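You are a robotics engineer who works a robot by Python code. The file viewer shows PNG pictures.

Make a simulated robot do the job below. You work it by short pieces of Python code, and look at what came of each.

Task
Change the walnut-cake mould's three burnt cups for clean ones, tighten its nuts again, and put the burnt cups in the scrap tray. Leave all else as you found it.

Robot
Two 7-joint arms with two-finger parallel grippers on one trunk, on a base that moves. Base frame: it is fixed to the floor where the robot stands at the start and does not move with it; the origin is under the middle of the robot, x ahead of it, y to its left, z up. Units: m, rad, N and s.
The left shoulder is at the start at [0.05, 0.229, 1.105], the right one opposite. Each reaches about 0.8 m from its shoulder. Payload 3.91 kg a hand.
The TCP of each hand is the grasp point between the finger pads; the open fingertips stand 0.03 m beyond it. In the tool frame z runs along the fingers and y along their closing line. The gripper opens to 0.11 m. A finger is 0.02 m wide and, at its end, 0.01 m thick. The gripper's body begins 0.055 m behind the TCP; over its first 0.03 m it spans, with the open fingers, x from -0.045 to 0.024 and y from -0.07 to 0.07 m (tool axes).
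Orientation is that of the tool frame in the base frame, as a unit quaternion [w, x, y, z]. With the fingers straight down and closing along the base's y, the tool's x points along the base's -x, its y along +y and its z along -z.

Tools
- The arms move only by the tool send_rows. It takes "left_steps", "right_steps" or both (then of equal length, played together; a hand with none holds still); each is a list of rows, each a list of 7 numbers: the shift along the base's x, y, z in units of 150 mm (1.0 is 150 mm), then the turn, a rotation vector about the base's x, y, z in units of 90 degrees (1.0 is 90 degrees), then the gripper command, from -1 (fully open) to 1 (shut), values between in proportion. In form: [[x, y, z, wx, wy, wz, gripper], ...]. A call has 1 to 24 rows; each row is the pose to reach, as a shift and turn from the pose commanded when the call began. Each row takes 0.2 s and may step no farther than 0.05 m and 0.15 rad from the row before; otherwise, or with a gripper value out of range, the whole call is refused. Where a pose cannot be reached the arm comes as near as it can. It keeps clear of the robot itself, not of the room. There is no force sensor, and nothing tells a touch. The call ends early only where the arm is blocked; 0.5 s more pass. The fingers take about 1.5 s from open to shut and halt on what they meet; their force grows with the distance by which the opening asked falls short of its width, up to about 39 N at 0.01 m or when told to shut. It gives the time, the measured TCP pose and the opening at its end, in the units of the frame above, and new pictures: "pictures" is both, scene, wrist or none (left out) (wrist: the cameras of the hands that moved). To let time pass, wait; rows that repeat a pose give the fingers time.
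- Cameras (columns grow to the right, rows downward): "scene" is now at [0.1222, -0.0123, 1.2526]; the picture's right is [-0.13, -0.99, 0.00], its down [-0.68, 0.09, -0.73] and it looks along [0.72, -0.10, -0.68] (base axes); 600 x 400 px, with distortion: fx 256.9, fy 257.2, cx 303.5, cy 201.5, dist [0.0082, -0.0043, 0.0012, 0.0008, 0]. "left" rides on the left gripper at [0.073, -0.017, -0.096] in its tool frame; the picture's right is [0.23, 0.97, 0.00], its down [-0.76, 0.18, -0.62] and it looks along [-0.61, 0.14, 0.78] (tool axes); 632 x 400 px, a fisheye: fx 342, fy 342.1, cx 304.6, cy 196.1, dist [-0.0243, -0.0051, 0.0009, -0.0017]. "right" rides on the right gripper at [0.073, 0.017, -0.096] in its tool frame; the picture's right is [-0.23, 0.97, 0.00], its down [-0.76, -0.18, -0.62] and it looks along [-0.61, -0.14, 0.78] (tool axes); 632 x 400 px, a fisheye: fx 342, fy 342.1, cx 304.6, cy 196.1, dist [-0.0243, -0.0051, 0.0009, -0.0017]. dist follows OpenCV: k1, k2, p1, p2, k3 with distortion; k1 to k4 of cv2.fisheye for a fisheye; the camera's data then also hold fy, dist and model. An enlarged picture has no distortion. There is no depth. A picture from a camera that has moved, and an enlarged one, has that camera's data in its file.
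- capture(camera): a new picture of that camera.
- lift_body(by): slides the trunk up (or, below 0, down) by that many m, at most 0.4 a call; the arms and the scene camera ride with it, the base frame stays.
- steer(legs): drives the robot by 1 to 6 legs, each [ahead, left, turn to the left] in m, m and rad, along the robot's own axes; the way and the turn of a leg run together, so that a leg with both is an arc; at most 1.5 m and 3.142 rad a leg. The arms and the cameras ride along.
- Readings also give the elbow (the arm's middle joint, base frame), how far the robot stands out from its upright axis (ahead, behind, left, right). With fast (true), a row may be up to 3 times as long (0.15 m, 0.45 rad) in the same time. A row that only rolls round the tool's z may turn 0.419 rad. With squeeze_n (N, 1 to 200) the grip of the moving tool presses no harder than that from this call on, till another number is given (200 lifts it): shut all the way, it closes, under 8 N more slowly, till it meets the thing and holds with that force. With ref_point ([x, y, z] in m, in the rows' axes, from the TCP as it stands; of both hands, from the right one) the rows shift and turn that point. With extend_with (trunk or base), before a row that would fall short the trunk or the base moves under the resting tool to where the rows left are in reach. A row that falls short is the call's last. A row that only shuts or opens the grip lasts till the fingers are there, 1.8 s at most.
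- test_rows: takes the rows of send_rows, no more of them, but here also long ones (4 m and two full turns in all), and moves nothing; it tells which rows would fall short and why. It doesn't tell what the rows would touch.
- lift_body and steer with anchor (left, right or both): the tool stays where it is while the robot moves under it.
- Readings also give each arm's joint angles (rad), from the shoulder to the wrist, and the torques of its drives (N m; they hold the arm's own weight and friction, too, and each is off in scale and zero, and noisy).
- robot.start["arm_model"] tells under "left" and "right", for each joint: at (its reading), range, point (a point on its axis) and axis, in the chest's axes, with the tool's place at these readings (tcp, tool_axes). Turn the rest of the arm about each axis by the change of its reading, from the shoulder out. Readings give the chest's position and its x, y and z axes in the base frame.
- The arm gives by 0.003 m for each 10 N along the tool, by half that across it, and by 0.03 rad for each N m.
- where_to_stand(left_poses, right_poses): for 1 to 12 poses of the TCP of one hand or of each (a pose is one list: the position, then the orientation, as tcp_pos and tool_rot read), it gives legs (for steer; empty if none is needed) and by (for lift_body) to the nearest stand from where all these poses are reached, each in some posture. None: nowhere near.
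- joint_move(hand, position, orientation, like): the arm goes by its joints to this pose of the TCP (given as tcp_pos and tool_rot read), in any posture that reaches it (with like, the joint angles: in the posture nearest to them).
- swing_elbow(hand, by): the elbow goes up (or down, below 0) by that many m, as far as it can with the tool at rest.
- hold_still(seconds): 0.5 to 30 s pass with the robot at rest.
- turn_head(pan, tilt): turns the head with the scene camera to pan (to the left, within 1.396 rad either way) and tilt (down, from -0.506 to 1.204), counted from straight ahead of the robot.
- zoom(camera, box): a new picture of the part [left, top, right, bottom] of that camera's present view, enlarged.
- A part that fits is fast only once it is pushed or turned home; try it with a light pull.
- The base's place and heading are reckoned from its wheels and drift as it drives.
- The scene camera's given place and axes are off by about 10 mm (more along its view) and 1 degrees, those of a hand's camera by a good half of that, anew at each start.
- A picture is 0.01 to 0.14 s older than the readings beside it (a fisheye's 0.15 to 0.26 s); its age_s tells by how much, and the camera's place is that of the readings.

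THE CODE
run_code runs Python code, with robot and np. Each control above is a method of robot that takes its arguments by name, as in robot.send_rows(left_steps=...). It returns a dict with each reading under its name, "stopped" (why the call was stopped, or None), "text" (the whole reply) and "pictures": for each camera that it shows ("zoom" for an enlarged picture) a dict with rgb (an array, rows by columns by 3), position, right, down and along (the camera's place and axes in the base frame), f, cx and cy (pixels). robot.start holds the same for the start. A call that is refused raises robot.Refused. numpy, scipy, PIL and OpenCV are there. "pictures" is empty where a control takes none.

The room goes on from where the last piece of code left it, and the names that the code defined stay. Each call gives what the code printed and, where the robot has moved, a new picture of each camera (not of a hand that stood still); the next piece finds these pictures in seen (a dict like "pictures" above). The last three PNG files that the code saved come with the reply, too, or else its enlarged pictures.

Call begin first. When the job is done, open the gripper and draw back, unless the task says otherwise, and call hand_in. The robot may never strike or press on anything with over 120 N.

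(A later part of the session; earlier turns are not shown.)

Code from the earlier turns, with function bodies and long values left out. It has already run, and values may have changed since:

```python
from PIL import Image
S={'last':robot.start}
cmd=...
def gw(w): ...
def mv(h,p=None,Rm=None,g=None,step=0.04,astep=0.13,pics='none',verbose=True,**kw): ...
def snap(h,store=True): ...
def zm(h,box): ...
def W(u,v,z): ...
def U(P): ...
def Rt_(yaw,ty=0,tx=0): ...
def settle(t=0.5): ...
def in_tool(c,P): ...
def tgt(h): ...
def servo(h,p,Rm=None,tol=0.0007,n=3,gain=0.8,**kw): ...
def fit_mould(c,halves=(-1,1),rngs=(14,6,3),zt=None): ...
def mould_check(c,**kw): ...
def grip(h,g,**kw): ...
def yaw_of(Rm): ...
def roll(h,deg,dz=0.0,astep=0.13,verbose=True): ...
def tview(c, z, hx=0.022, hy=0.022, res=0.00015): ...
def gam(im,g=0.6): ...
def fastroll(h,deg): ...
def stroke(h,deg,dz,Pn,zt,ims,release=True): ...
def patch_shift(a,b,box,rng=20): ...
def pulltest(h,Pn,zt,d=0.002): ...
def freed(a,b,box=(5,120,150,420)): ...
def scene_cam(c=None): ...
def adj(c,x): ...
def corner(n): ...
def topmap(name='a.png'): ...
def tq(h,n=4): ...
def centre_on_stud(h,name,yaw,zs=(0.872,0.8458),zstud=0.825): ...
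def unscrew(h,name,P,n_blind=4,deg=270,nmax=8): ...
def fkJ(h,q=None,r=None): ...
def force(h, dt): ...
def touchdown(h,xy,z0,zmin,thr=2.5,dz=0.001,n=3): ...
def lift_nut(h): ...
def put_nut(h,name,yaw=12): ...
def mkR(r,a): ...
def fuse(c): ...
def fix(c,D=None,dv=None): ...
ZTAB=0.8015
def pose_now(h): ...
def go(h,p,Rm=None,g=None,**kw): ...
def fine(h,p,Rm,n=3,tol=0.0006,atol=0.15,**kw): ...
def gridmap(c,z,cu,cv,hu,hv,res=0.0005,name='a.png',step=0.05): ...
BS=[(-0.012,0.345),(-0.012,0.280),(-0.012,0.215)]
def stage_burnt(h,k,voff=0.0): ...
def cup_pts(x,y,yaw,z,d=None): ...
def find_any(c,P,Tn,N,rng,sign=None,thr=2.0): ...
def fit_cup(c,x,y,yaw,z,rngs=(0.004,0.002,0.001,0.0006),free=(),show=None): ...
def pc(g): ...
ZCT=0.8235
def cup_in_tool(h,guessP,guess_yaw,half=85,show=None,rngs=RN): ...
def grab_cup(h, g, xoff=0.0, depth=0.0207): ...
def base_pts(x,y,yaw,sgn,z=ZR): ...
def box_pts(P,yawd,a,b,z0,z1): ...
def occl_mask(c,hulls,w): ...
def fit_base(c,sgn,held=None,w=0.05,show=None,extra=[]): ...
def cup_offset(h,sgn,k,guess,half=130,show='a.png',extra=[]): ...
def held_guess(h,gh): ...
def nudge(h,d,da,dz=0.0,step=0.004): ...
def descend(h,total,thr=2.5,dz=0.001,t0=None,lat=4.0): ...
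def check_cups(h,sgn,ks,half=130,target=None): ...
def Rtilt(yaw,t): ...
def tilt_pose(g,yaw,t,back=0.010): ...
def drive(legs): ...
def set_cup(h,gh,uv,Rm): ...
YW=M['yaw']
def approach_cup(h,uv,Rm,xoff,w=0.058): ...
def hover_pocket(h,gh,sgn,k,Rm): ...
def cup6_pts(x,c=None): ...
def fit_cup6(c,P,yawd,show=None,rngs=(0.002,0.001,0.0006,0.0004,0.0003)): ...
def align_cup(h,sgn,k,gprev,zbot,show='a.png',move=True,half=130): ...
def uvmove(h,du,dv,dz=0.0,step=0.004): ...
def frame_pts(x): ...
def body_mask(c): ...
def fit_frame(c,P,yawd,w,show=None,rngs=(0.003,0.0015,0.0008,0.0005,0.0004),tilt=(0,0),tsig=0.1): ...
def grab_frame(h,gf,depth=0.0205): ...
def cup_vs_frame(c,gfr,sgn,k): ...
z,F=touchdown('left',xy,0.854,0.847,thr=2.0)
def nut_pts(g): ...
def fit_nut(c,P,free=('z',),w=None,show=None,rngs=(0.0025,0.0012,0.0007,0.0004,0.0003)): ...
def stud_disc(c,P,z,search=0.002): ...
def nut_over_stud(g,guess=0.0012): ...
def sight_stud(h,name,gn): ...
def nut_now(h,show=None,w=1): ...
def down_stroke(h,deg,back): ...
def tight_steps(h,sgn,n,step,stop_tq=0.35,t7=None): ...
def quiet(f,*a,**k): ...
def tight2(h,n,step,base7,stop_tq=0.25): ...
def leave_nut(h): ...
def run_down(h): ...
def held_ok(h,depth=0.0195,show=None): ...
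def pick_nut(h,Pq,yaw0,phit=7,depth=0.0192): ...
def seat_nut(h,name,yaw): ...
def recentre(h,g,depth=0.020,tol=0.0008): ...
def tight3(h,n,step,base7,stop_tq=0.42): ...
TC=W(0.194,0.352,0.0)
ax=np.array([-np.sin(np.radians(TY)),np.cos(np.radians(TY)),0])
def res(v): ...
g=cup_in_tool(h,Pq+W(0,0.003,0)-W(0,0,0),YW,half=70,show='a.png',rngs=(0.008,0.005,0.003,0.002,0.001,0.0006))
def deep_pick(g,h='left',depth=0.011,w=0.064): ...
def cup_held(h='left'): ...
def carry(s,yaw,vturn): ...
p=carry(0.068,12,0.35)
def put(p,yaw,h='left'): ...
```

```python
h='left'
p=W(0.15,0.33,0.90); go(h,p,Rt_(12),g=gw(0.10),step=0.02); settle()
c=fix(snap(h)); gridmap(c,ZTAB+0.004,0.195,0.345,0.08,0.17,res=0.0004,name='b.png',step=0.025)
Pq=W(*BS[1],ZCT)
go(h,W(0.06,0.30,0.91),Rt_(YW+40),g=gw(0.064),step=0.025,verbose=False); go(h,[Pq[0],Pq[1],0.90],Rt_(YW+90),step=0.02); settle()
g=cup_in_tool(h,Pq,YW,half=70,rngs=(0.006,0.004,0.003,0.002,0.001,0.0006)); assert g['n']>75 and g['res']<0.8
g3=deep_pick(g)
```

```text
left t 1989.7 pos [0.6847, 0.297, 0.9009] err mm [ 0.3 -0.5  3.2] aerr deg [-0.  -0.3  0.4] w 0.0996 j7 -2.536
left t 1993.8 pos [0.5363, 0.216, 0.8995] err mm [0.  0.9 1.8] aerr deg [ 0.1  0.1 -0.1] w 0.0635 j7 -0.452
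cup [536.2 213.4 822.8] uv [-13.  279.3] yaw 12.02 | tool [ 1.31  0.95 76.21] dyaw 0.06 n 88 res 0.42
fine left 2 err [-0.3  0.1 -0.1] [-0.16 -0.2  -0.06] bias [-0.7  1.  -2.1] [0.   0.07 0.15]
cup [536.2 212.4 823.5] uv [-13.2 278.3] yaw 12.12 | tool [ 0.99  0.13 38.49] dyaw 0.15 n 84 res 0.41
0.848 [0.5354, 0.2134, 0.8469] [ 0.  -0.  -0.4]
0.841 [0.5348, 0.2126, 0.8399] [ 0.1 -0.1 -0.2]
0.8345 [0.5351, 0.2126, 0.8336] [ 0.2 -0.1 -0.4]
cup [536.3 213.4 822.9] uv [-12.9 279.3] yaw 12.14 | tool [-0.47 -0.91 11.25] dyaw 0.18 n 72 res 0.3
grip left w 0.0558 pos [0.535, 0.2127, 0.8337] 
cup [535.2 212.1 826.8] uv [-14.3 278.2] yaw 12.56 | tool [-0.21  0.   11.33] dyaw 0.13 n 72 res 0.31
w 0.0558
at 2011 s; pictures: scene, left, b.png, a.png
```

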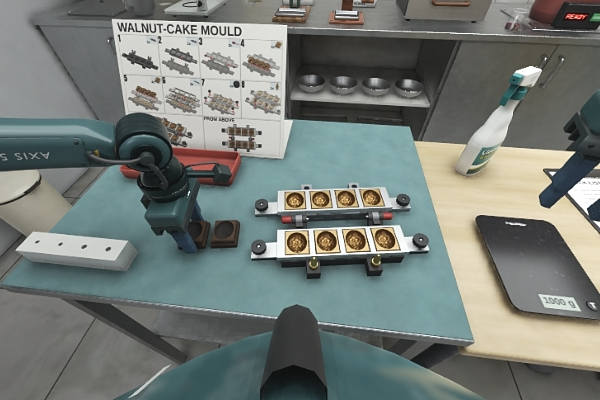

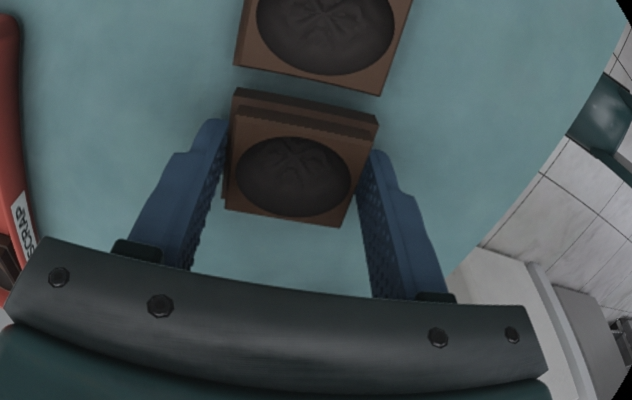

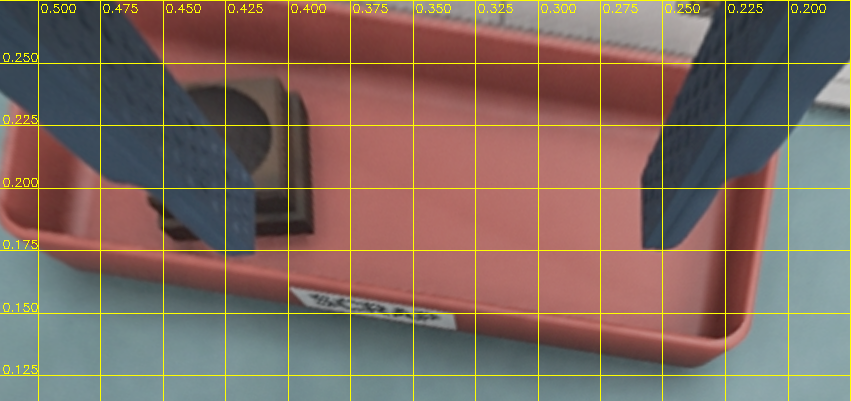

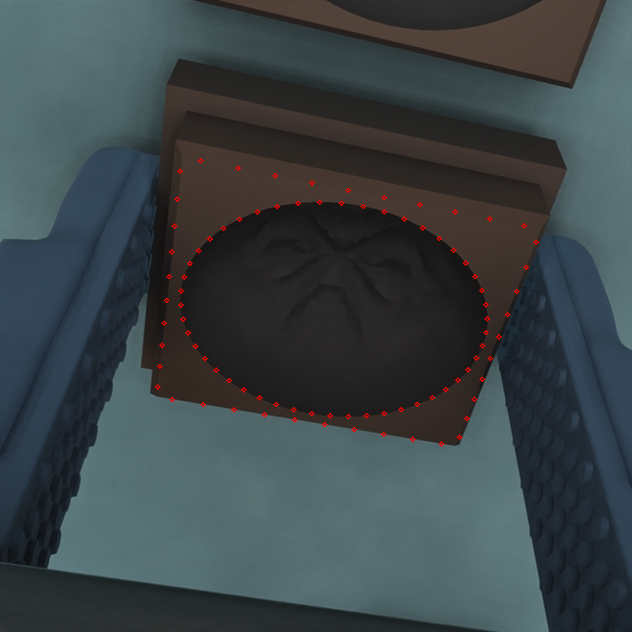

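```python
mv('left',cmd['left']['p']+W(0,0.004,0.002)-W(0,0,0),verbose=False)
p=carry(-0.010,8,0.31)
put(p,8)
```

```text
held 0.0558 [-0.2  0.  11.4] 0.0 70
  held 0.0558 [-0.2  0.  11.4] 0.1 70
  held 0.0558 [-0.2 -0.  11.3] 0.2 71
  held 0.0558 [-0.2 -0.  11.3] 0.4 70
left t 2024.7 pos [0.7256, 0.317, 0.8803] err mm [ 2.1 -1.4  2.4] aerr deg [-0.1 -0.2  0.1] w 0.0558 j7 -2.789
  held 0.0558 [-0.2 -0.  11.3] 0.4 75
target uv [0.19240119 0.34212864]
  held 0.0558 [-0.2 -0.  11.3] 0.3 73
touchdown [(843.0, [0.1, 0.1, -0.1]), (842.0, [0.1, -0.1, -0.3]), (841.0, [0.1, -0.1, -0.1]), (840.0, [0.1, 0.1, -0.2]), (839.0, [0.1, 0.0, -0.4]), (838.0, [0.1, 0.1, 0.5]), (837.0, [0.1, 0.2, 3.0])]
0.837 [0.07150534 0.17480453 2.95031594] [0.7236, 0.3177, 0.8373] -2.794
grip left w 0.0635 pos [0.7245, 0.3173, 0.8376] 
left t 2043.8 pos [0.7237, 0.3175, 0.9004] err mm [ 0.2 -0.9  2.5] aerr deg [ 0.  -0.1  0.1] w 0.0635 j7 -2.786
at 2044 s; pictures: scene, left, a.png
```

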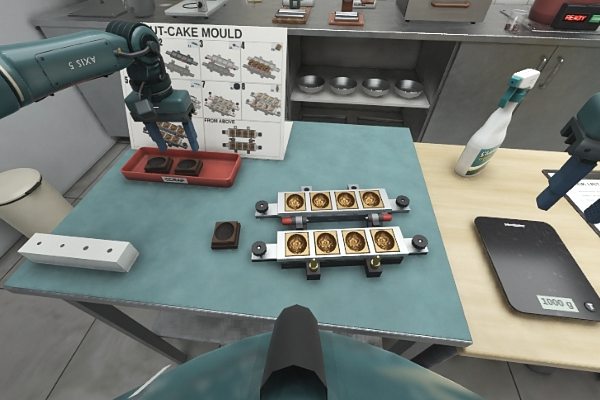

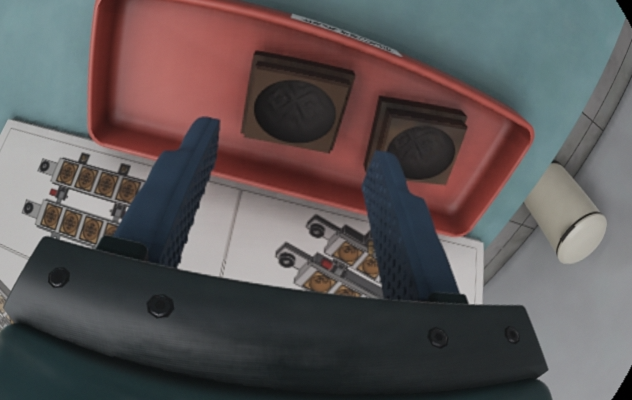

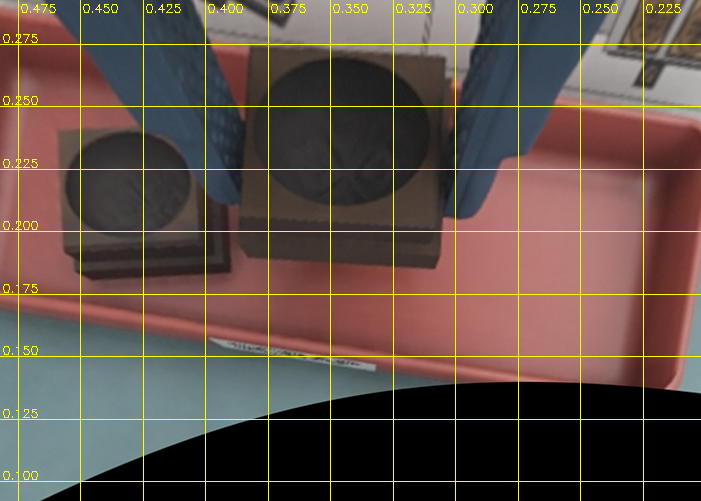

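```python
h='left'
c=fix(snap(h)); gridmap(c,ZTAB+0.004,0.195,0.32,0.08,0.13,res=0.0003,name='b.png',step=0.025)
Pq=W(*BS[2],ZCT)
go(h,W(0.07,0.27,0.91),Rt_(YW),step=0.025,verbose=False); go(h,[Pq[0],Pq[1],0.90],Rt_(YW),g=gw(0.060),step=0.02); settle()
g=cup_in_tool(h,Pq,YW,half=70,rngs=(0.006,0.004,0.003,0.002,0.001,0.0006)); assert g['n']>70 and g['res']<0.8
P=g['P']; fine(h,[P[0],P[1],0.862],Rt_(g['yawd']),step=0.01,n=2)
g=cup_in_tool(h,P,g['yawd'],half=100,show='a.png')
```

```text
left t 2047.3 pos [0.5486, 0.157, 0.8999] err mm [-0.2  0.4  2. ] aerr deg [ 0.  -0.2  0.1] w 0.0594 j7 -1.881
cup [550.1 156.  823.2] uv [-11.3 220.3] yaw 12.02 | tool [-0.52 -0.57 76.6 ] dyaw 89.9 n 88 res 0.31
fine left 2 err [ 0.3  0.9 -0.4] [-0.09 -0.07  0.14] bias [-0.6  0.9 -1.8] [ 0.18 -0.   -0.01]
cup [549.7 155.9 822.6] uv [-11.7 220.2] yaw 12.0 | tool [ 0.86 -0.79 38.97] dyaw 89.84 n 84 res 0.32
at 2052 s; pictures: scene, left, b.png, a.png
```

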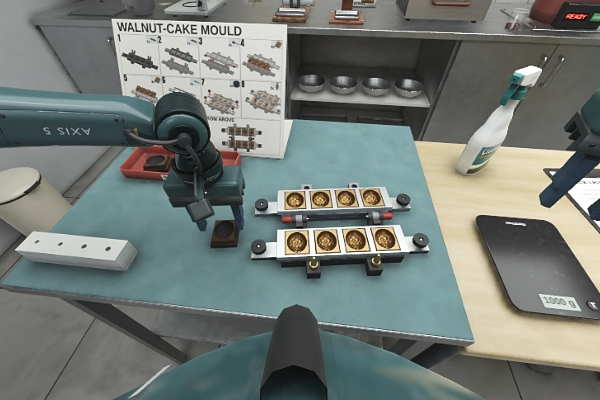

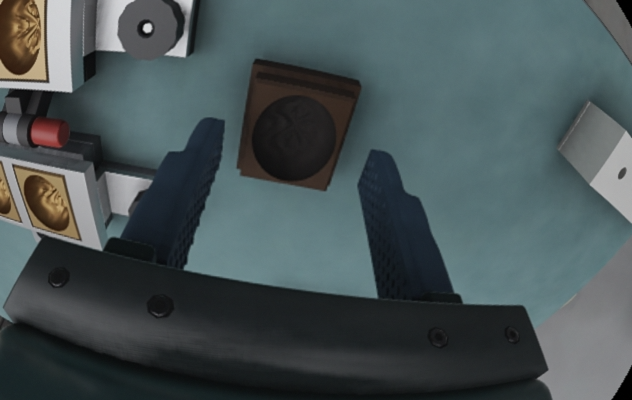

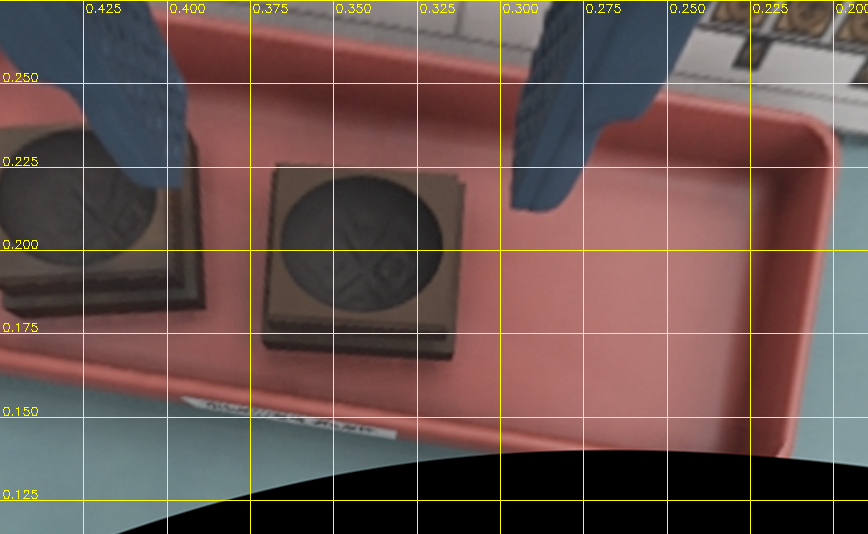

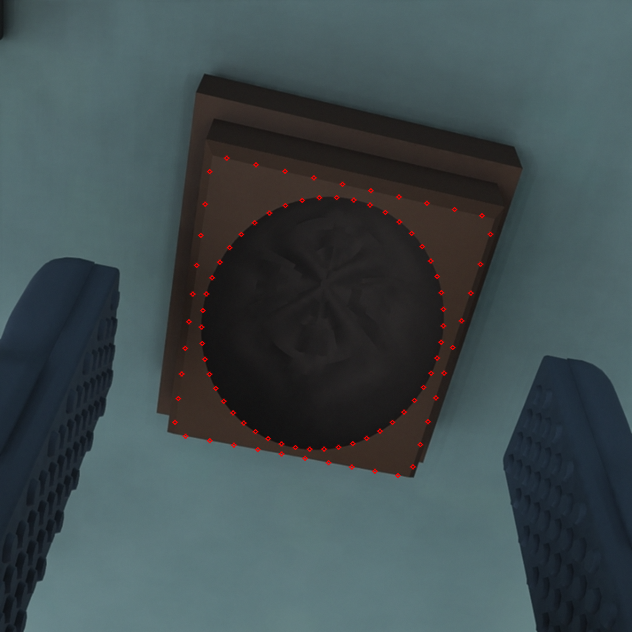

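```python
h='left'
mv(h,cmd[h]['p']+np.r_[g['rel'][:2],0],verbose=False); t0=tq(h,3); pt=tgt(h)
for zz in (0.848,0.841,ZCT+0.011):
    go(h,[pt[0],pt[1],zz],step=0.004,verbose=False); settle(); F=force(h,tq(h,3)-t0); print(zz,S['last'][h+'_tcp_pos'],np.round(F,1)); assert np.abs(F).max()<6
g2=cup_in_tool(h,g['P'],g['yawd'],half=110)
grip(h,1.0); W3=S['last'][h+'_width']
mv(h,cmd[h]['p']+[0,0,0.004],step=0.002,verbose=False); settle(2.0)
g3=cup_in_tool(h,g2['P']+[0,0,0.004],g['yawd'],half=110,show='a.png'); print('w',S['last'][h+'_width'])
```

```text
0.848 [0.5486, 0.1555, 0.8478] [ 0.2 -0.  -0.3]
0.841 [0.549, 0.1553, 0.8394] [ 0.2  0.  -0.5]
0.8345 [0.5487, 0.1552, 0.8338] [ 0.2  0.  -0.3]
cup [549.3 155.4 822.1] uv [-12.2 219.8] yaw 12.06 | tool [-0.77  0.41 11.62] dyaw 89.92 n 80 res 0.35
grip left w 0.0487 pos [0.5487, 0.1552, 0.8338] 
cup [550.3 155.7 826.3] uv [-11.1 219.9] yaw 12.06 | tool [-0.78 -0.03 11.59] dyaw 89.93 n 79 res 0.33
w 0.0487
at 2064 s; pictures: scene, left, a.png
```

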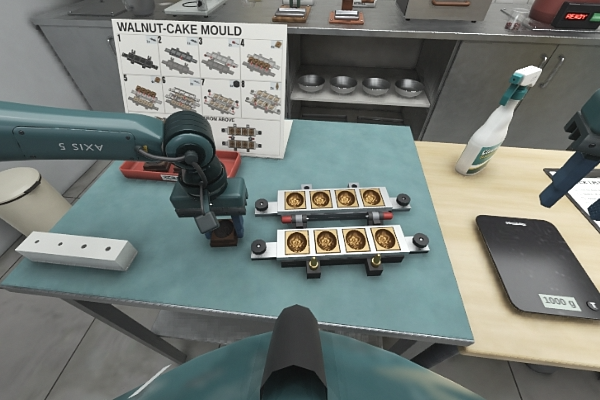

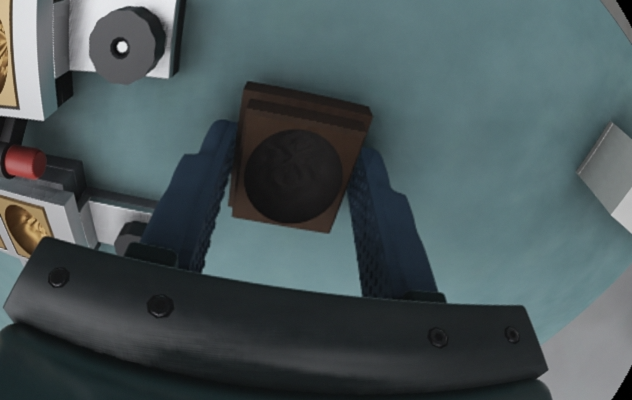

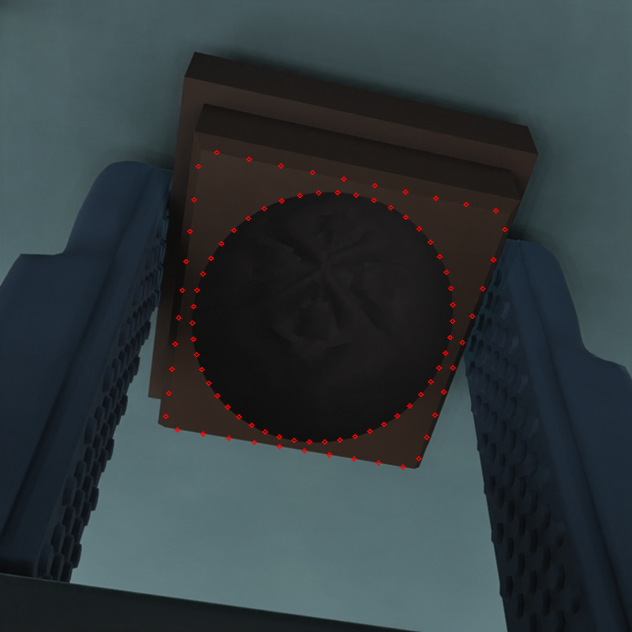

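```python
h='left'
def held3():
    w=S['last'][h+'_width']; assert 0.047<w<0.051,('cup lost',w)
    c0=pose_now(h); Pg=c0['tcp']+c0['Rt'].apply([0,0,0.0115])
    g=quiet(cup_in_tool,h,Pg,yaw_of(c0['Rt']),110); print('  held',w,np.round(g['tool']*1000,1),g['n'])
    assert np.abs(g['tool']-[0,0,0.0115]).max()<0.003
go(h,W(-0.012,0.222,0.847),step=0.004,verbose=False); settle(); held3()
go(h,W(0.0,0.265,0.847),step=0.01,verbose=False); held3()
go(h,W(0.07,0.27,0.850),Rt_(5),step=0.01,verbose=False); settle(); held3()
go(h,W(0.07,0.27,0.880),step=0.005,verbose=False); settle(); held3()
p=W(0.182,0.270,0.88)
fine(h,p,Rt_(5),step=0.01,n=2); held3()
t0=tq(h,4)
for z in (0.868,0.858,0.85):
    go(h,[p[0],p[1],z],step=0.004,verbose=False); settle(); F=force(h,tq(h,3)-t0); print(z,np.round(F,1)); assert np.abs(F).max()<4
held3()
z,F=touchdown(h,p[:2],0.844,0.832,thr=2.5); print(z,F)
assert F[2]>2.5 and z<0.8405
mv(h,cmd[h]['p']+[0,0,0.0005],verbose=False)
grip(h,gw(0.0555)); settle()
mv(h,cmd[h]['p']+[0,0,0.009],step=0.003,verbose=False)
go(h,[p[0],p[1],0.90],step=0.012); settle()
```

```text
held 0.0487 [-0.8 -0.1 11.7] 79
Traceback (most recent call last):
  File "code150", line 8, in <module>
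    go(h,W(0.0,0.265,0.847),step=0.01,verbose=False); held3()
                                                      ~~~~~^^
  File "code150", line 3, in held3
    w=S['last'][h+'_width']; assert 0.047<w<0.051,('cup lost',w)
                                    ^^^^^^^^^^^^^
AssertionError: ('cup lost', 0.0423)
at 2067 s; pictures: scene, left, 4365_zoom.png
```

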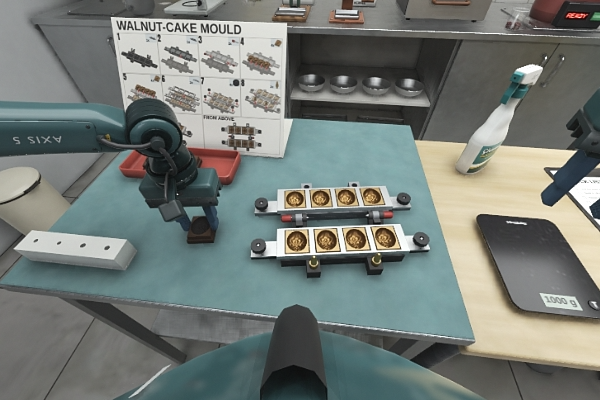

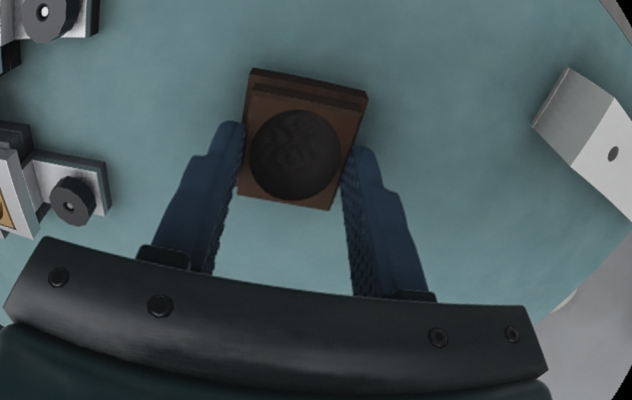

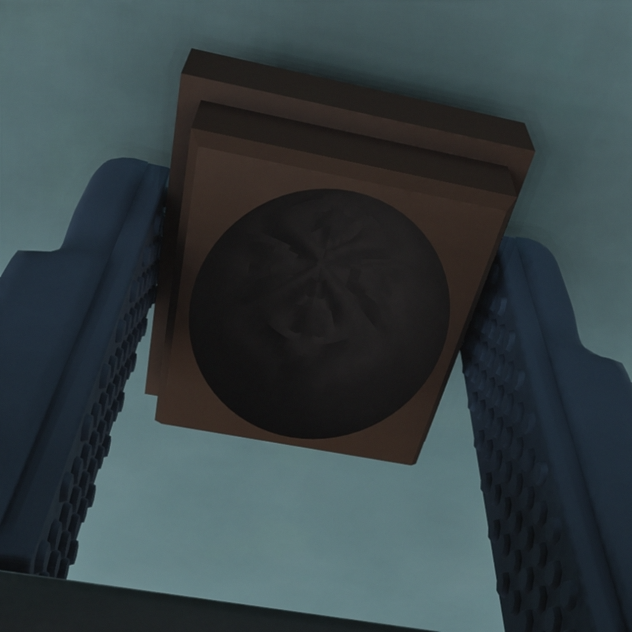

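```python
h='left'
settle(); c0=pose_now(h); Pg=c0['tcp']+c0['Rt'].apply([0,0,0.023])
g=cup_in_tool(h,Pg,yaw_of(c0['Rt']),110,show='a.png'); print(S['last'][h+'_width'],S['last'][h+'_tcp_pos'],np.round(force(h,tq(h,3)-t0),1))
cz=zm('scene',[160,190,250,260]); Image.fromarray(cz['rgb']).save('b.png')
```

```text
cup [550.2 201.9 823.1] uv [ -1.7 265.1] yaw 12.15 | tool [ 0.96 -0.03 24.38] dyaw 89.96 n 84 res 0.36
0.0423 [0.5503, 0.2025, 0.8475] [0.1 0.2 2.9]
at 2068 s; pictures: scene, a.png, b.png
```

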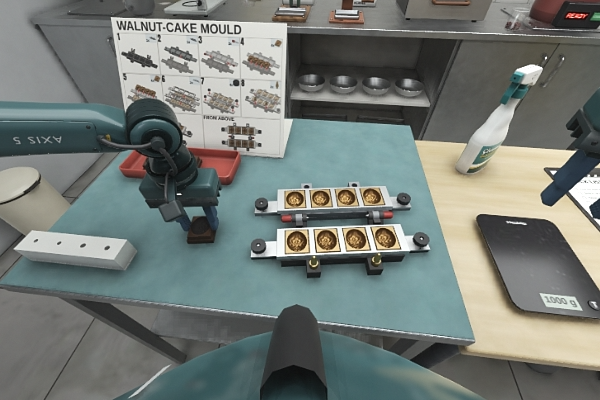

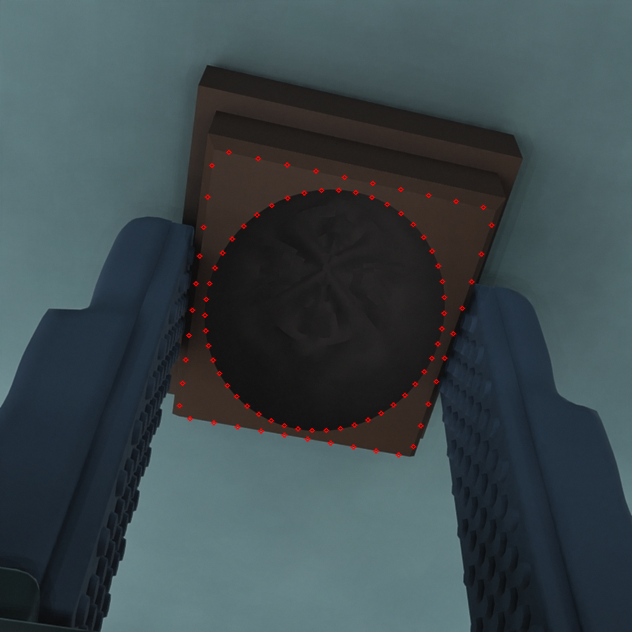

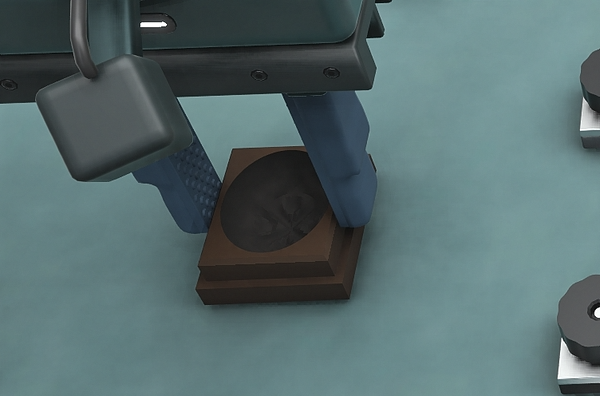

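```python
h='left'
grip(h,gw(0.059)); settle()
g=cup_in_tool(h,g['P'],g['yawd'],110)
mv(h,cmd[h]['p']+np.r_[g['rel'][:2],0],verbose=False); t0=tq(h,3); pt=tgt(h)
for zz in (0.841,0.836,0.8337):
    go(h,[pt[0],pt[1],zz],step=0.003,verbose=False); settle(); F=force(h,tq(h,3)-t0); print(zz,S['last'][h+'_tcp_pos'],np.round(F,1)); assert np.abs(F).max()<6
grip(h,1.0,squeeze_n=24); settle(); print(S['last'][h+'_width'])
def held3():
    w=S['last'][h+'_width']; assert 0.047<w<0.052,('cup lost',w)
    c0=pose_now(h); Pg=c0['tcp']+c0['Rt'].apply([0,0,0.0105])
    g=quiet(cup_in_tool,h,Pg,yaw_of(c0['Rt']),110); print('  held',w,np.round(g['tool']*1000,1),g['n'])
    assert np.abs(g['tool']-[0,0,0.0105]).max()<0.003
go(h,[pt[0],pt[1],0.840],step=0.002,verbose=False); settle(); held3()
go(h,W(0.045,0.268,0.840),Rt_(8),step=0.008,verbose=False); held3()
go(h,W(0.085,0.270,0.840),Rt_(5),step=0.008,verbose=False); settle(); held3()
```

```text
grip left w 0.0586 pos [0.5502, 0.2025, 0.8474] 
cup [550.2 201.9 823. ] uv [ -1.6 265.2] yaw 12.13 | tool [ 0.93  0.05 24.52] dyaw -90.0 n 85 res 0.31
0.841 [0.5504, 0.2028, 0.8412] [-0.   0.1 -0.3]
0.836 [0.5514, 0.2021, 0.836] [-0.1  0.1 -0.2]
0.8337 [0.55, 0.2024, 0.8329] [-0.1  0.2 -0.2]
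grip left w 0.049 pos [0.5499, 0.2025, 0.8329] 
0.049
  held 0.049 [ 0.1  0.  10.7] 77
  held 0.049 [ 0.1  0.  10.6] 77
  held 0.049 [ 0.1  0.  10.6] 76
at 2084 s; pictures: scene, left, 4406_zoom.png, 4410_zoom.png, 4415_zoom.png
```

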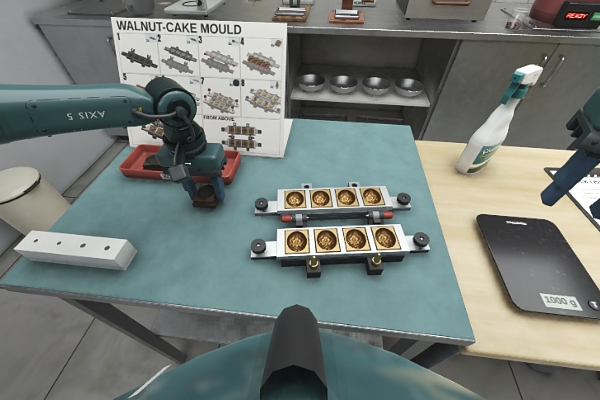

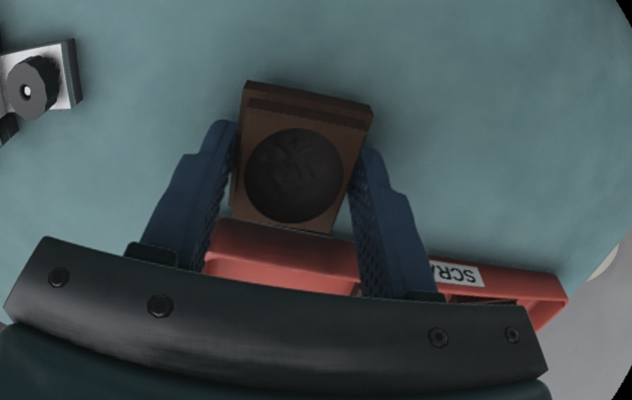

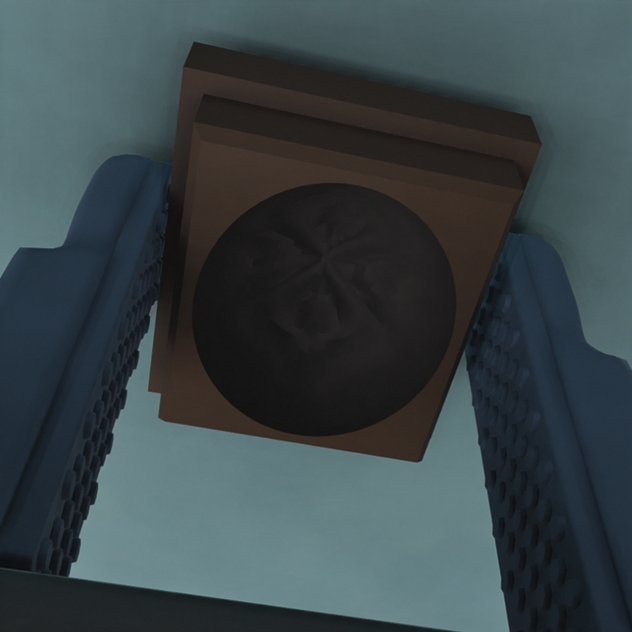

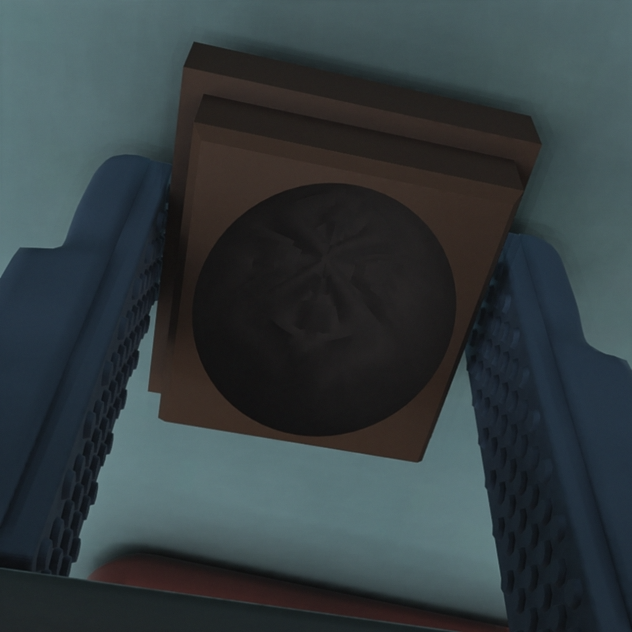

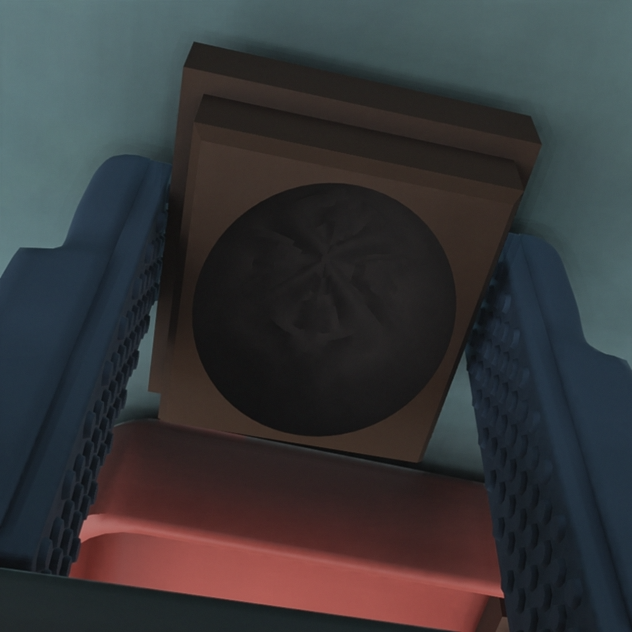

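```python
h='left'
def wok(): w=S['last'][h+'_width']; assert 0.047<w<0.052,('cup lost',w)
go(h,W(0.085,0.270,0.877),step=0.008,verbose=False); wok()
p=W(0.182,0.270,0.877); go(h,p,Rt_(5),step=0.012); wok(); print(U(np.array(S['last'][h+'_tcp_pos'])))
t0=tq(h,3)
for z in (0.862,0.85):
    go(h,[p[0],p[1],z],step=0.005,verbose=False); F=force(h,tq(h,3)-t0); print(z,np.round(F,1),np.round(U(np.array(S['last'][h+'_tcp_pos'])),4)); wok(); assert np.abs(F).max()<5
z,F=touchdown(h,p[:2],0.841,0.831,thr=2.5); print(z,F)
assert F[2]>2.5 and z<0.8395
mv(h,cmd[h]['p']+[0,0,0.0005],verbose=False)
grip(h,gw(0.0555),squeeze_n=200); settle()
mv(h,cmd[h]['p']+[0,0,0.009],step=0.003,verbose=False)
go(h,[p[0],p[1],0.90],step=0.012); settle()
```

```text
left t 2088.1 pos [0.7272, 0.245, 0.8766] err mm [-1.1 -0.6  1.4] aerr deg [-0.2 -0.1 -0.3] w 0.049 j7 -2.676
[0.18040666 0.2706416  0.8766    ]
0.862 [-0.2  0.   0.2] [0.1811 0.271  0.8623]
0.85 [ 0.  -0.1 -0. ] [0.1806 0.2704 0.8499]
touchdown [(840.0, [0.1, -0.1, -0.5]), (839.0, [0.0, 0.0, 0.2]), (838.0, [0.1, -0.0, 0.1]), (837.0, [0.4, 0.1, 2.0]), (836.0, [-1.6, 0.2, 3.6])]
0.836 [-1.62215093  0.18126962  3.6323576 ]
grip left w 0.0559 pos [0.7283, 0.2463, 0.8372] 
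left t 2107.3 pos [0.7275, 0.2466, 0.9009] err mm [-0.8  1.   2.7] aerr deg [-0.1 -0.1 -0.2] w 0.0559 j7 -2.681
at 2108 s; pictures: scene, left
```

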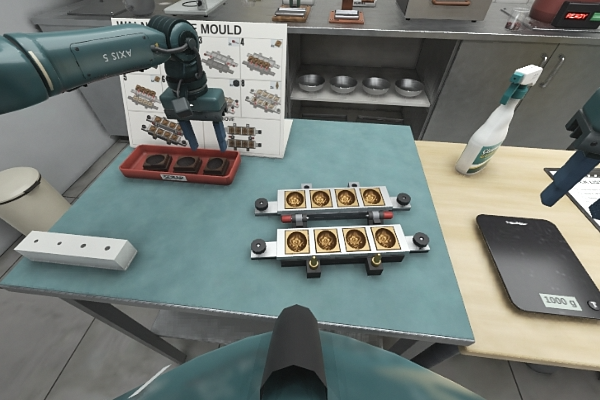

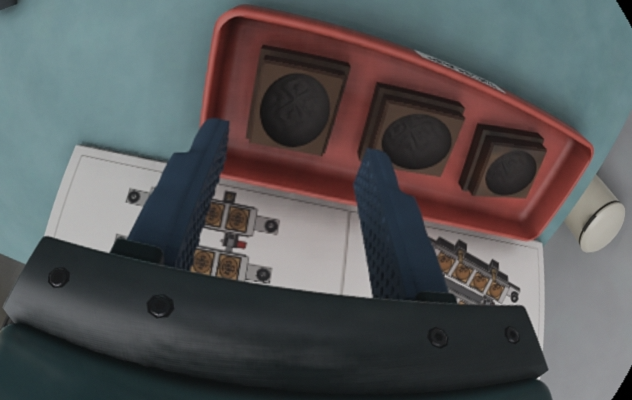

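```python
go('left',[0.66,0.25,0.95],Rt_(10),step=0.025,verbose=False)
go('left',[0.47,0.32,1.03],Rt_(15),g=-1.0,step=0.03); grip('left',-1.0); grip('right',-1.0); settle(1.0)
a=zm('scene',[240,165,440,295]); Image.fromarray(a['rgb']).save('a.png')
b=zm('scene',[105,115,265,215]); Image.fromarray(b['rgb']).save('b.png')
Image.fromarray(robot.start['pictures']['scene']['rgb']).resize((900,600),Image.LANCZOS).save('c.png')
```

```text
left t 2111.0 pos [0.4695, 0.3203, 1.0315] err mm [ 0.1 -0.6  3.3] aerr deg [-0.1 -0.3 -0.2] w 0.1096 j7 -2.246
grip left w 0.1096 pos [0.4695, 0.3202, 1.0313] 
grip right w 0.1101 pos [0.539, -0.3288, 1.0212]
at 2114 s; pictures: scene, right, left, a.png, b.png, c.png
```

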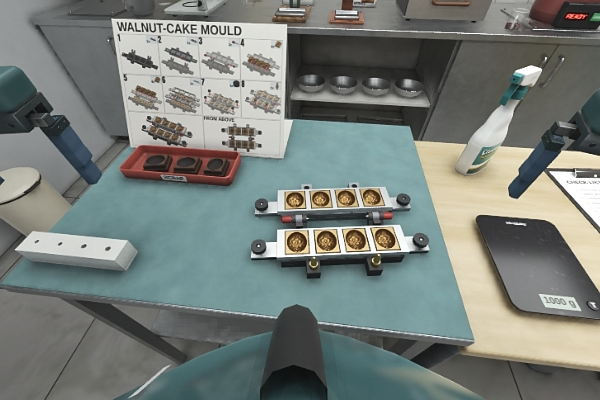

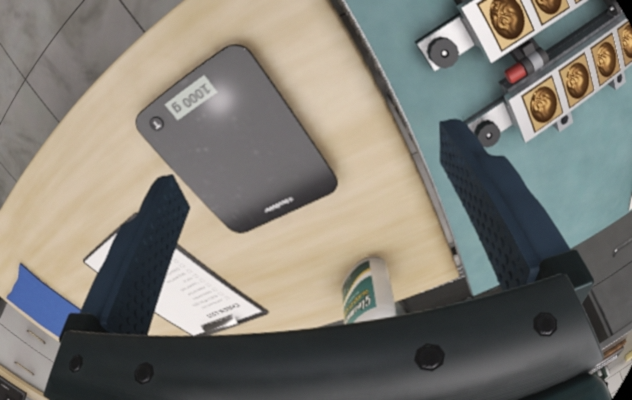

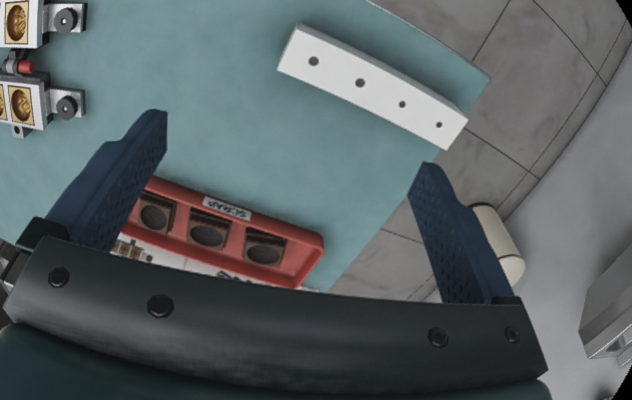

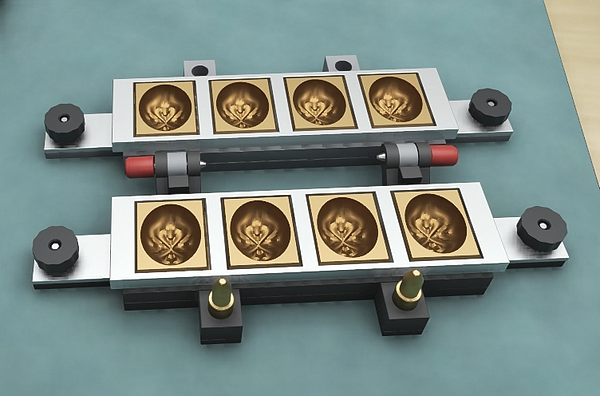

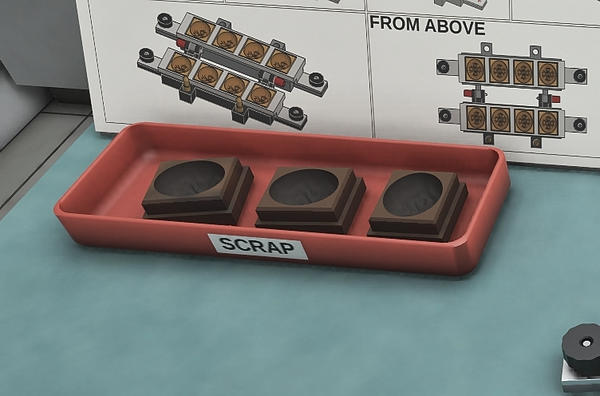

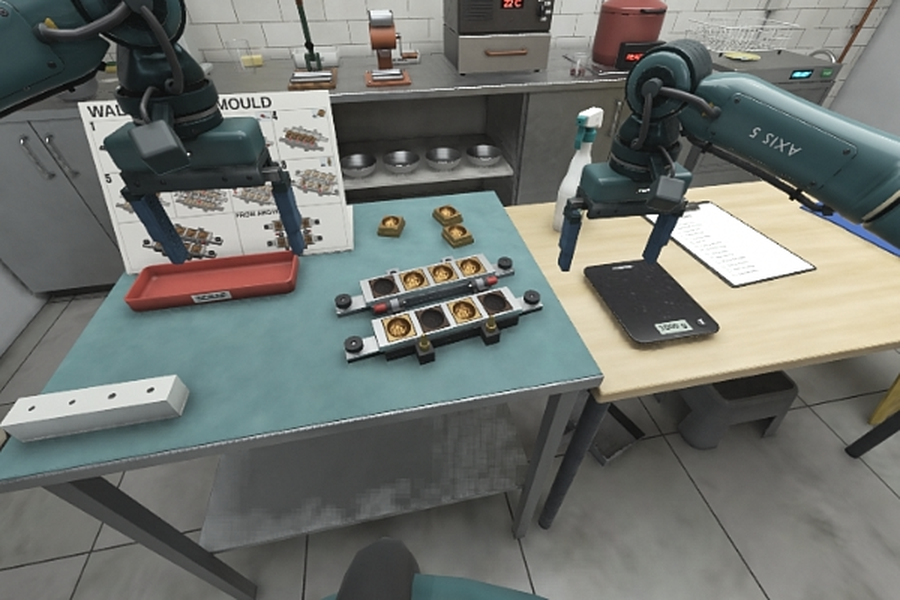

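Request:
hand_in()

```text
Handed in.
```

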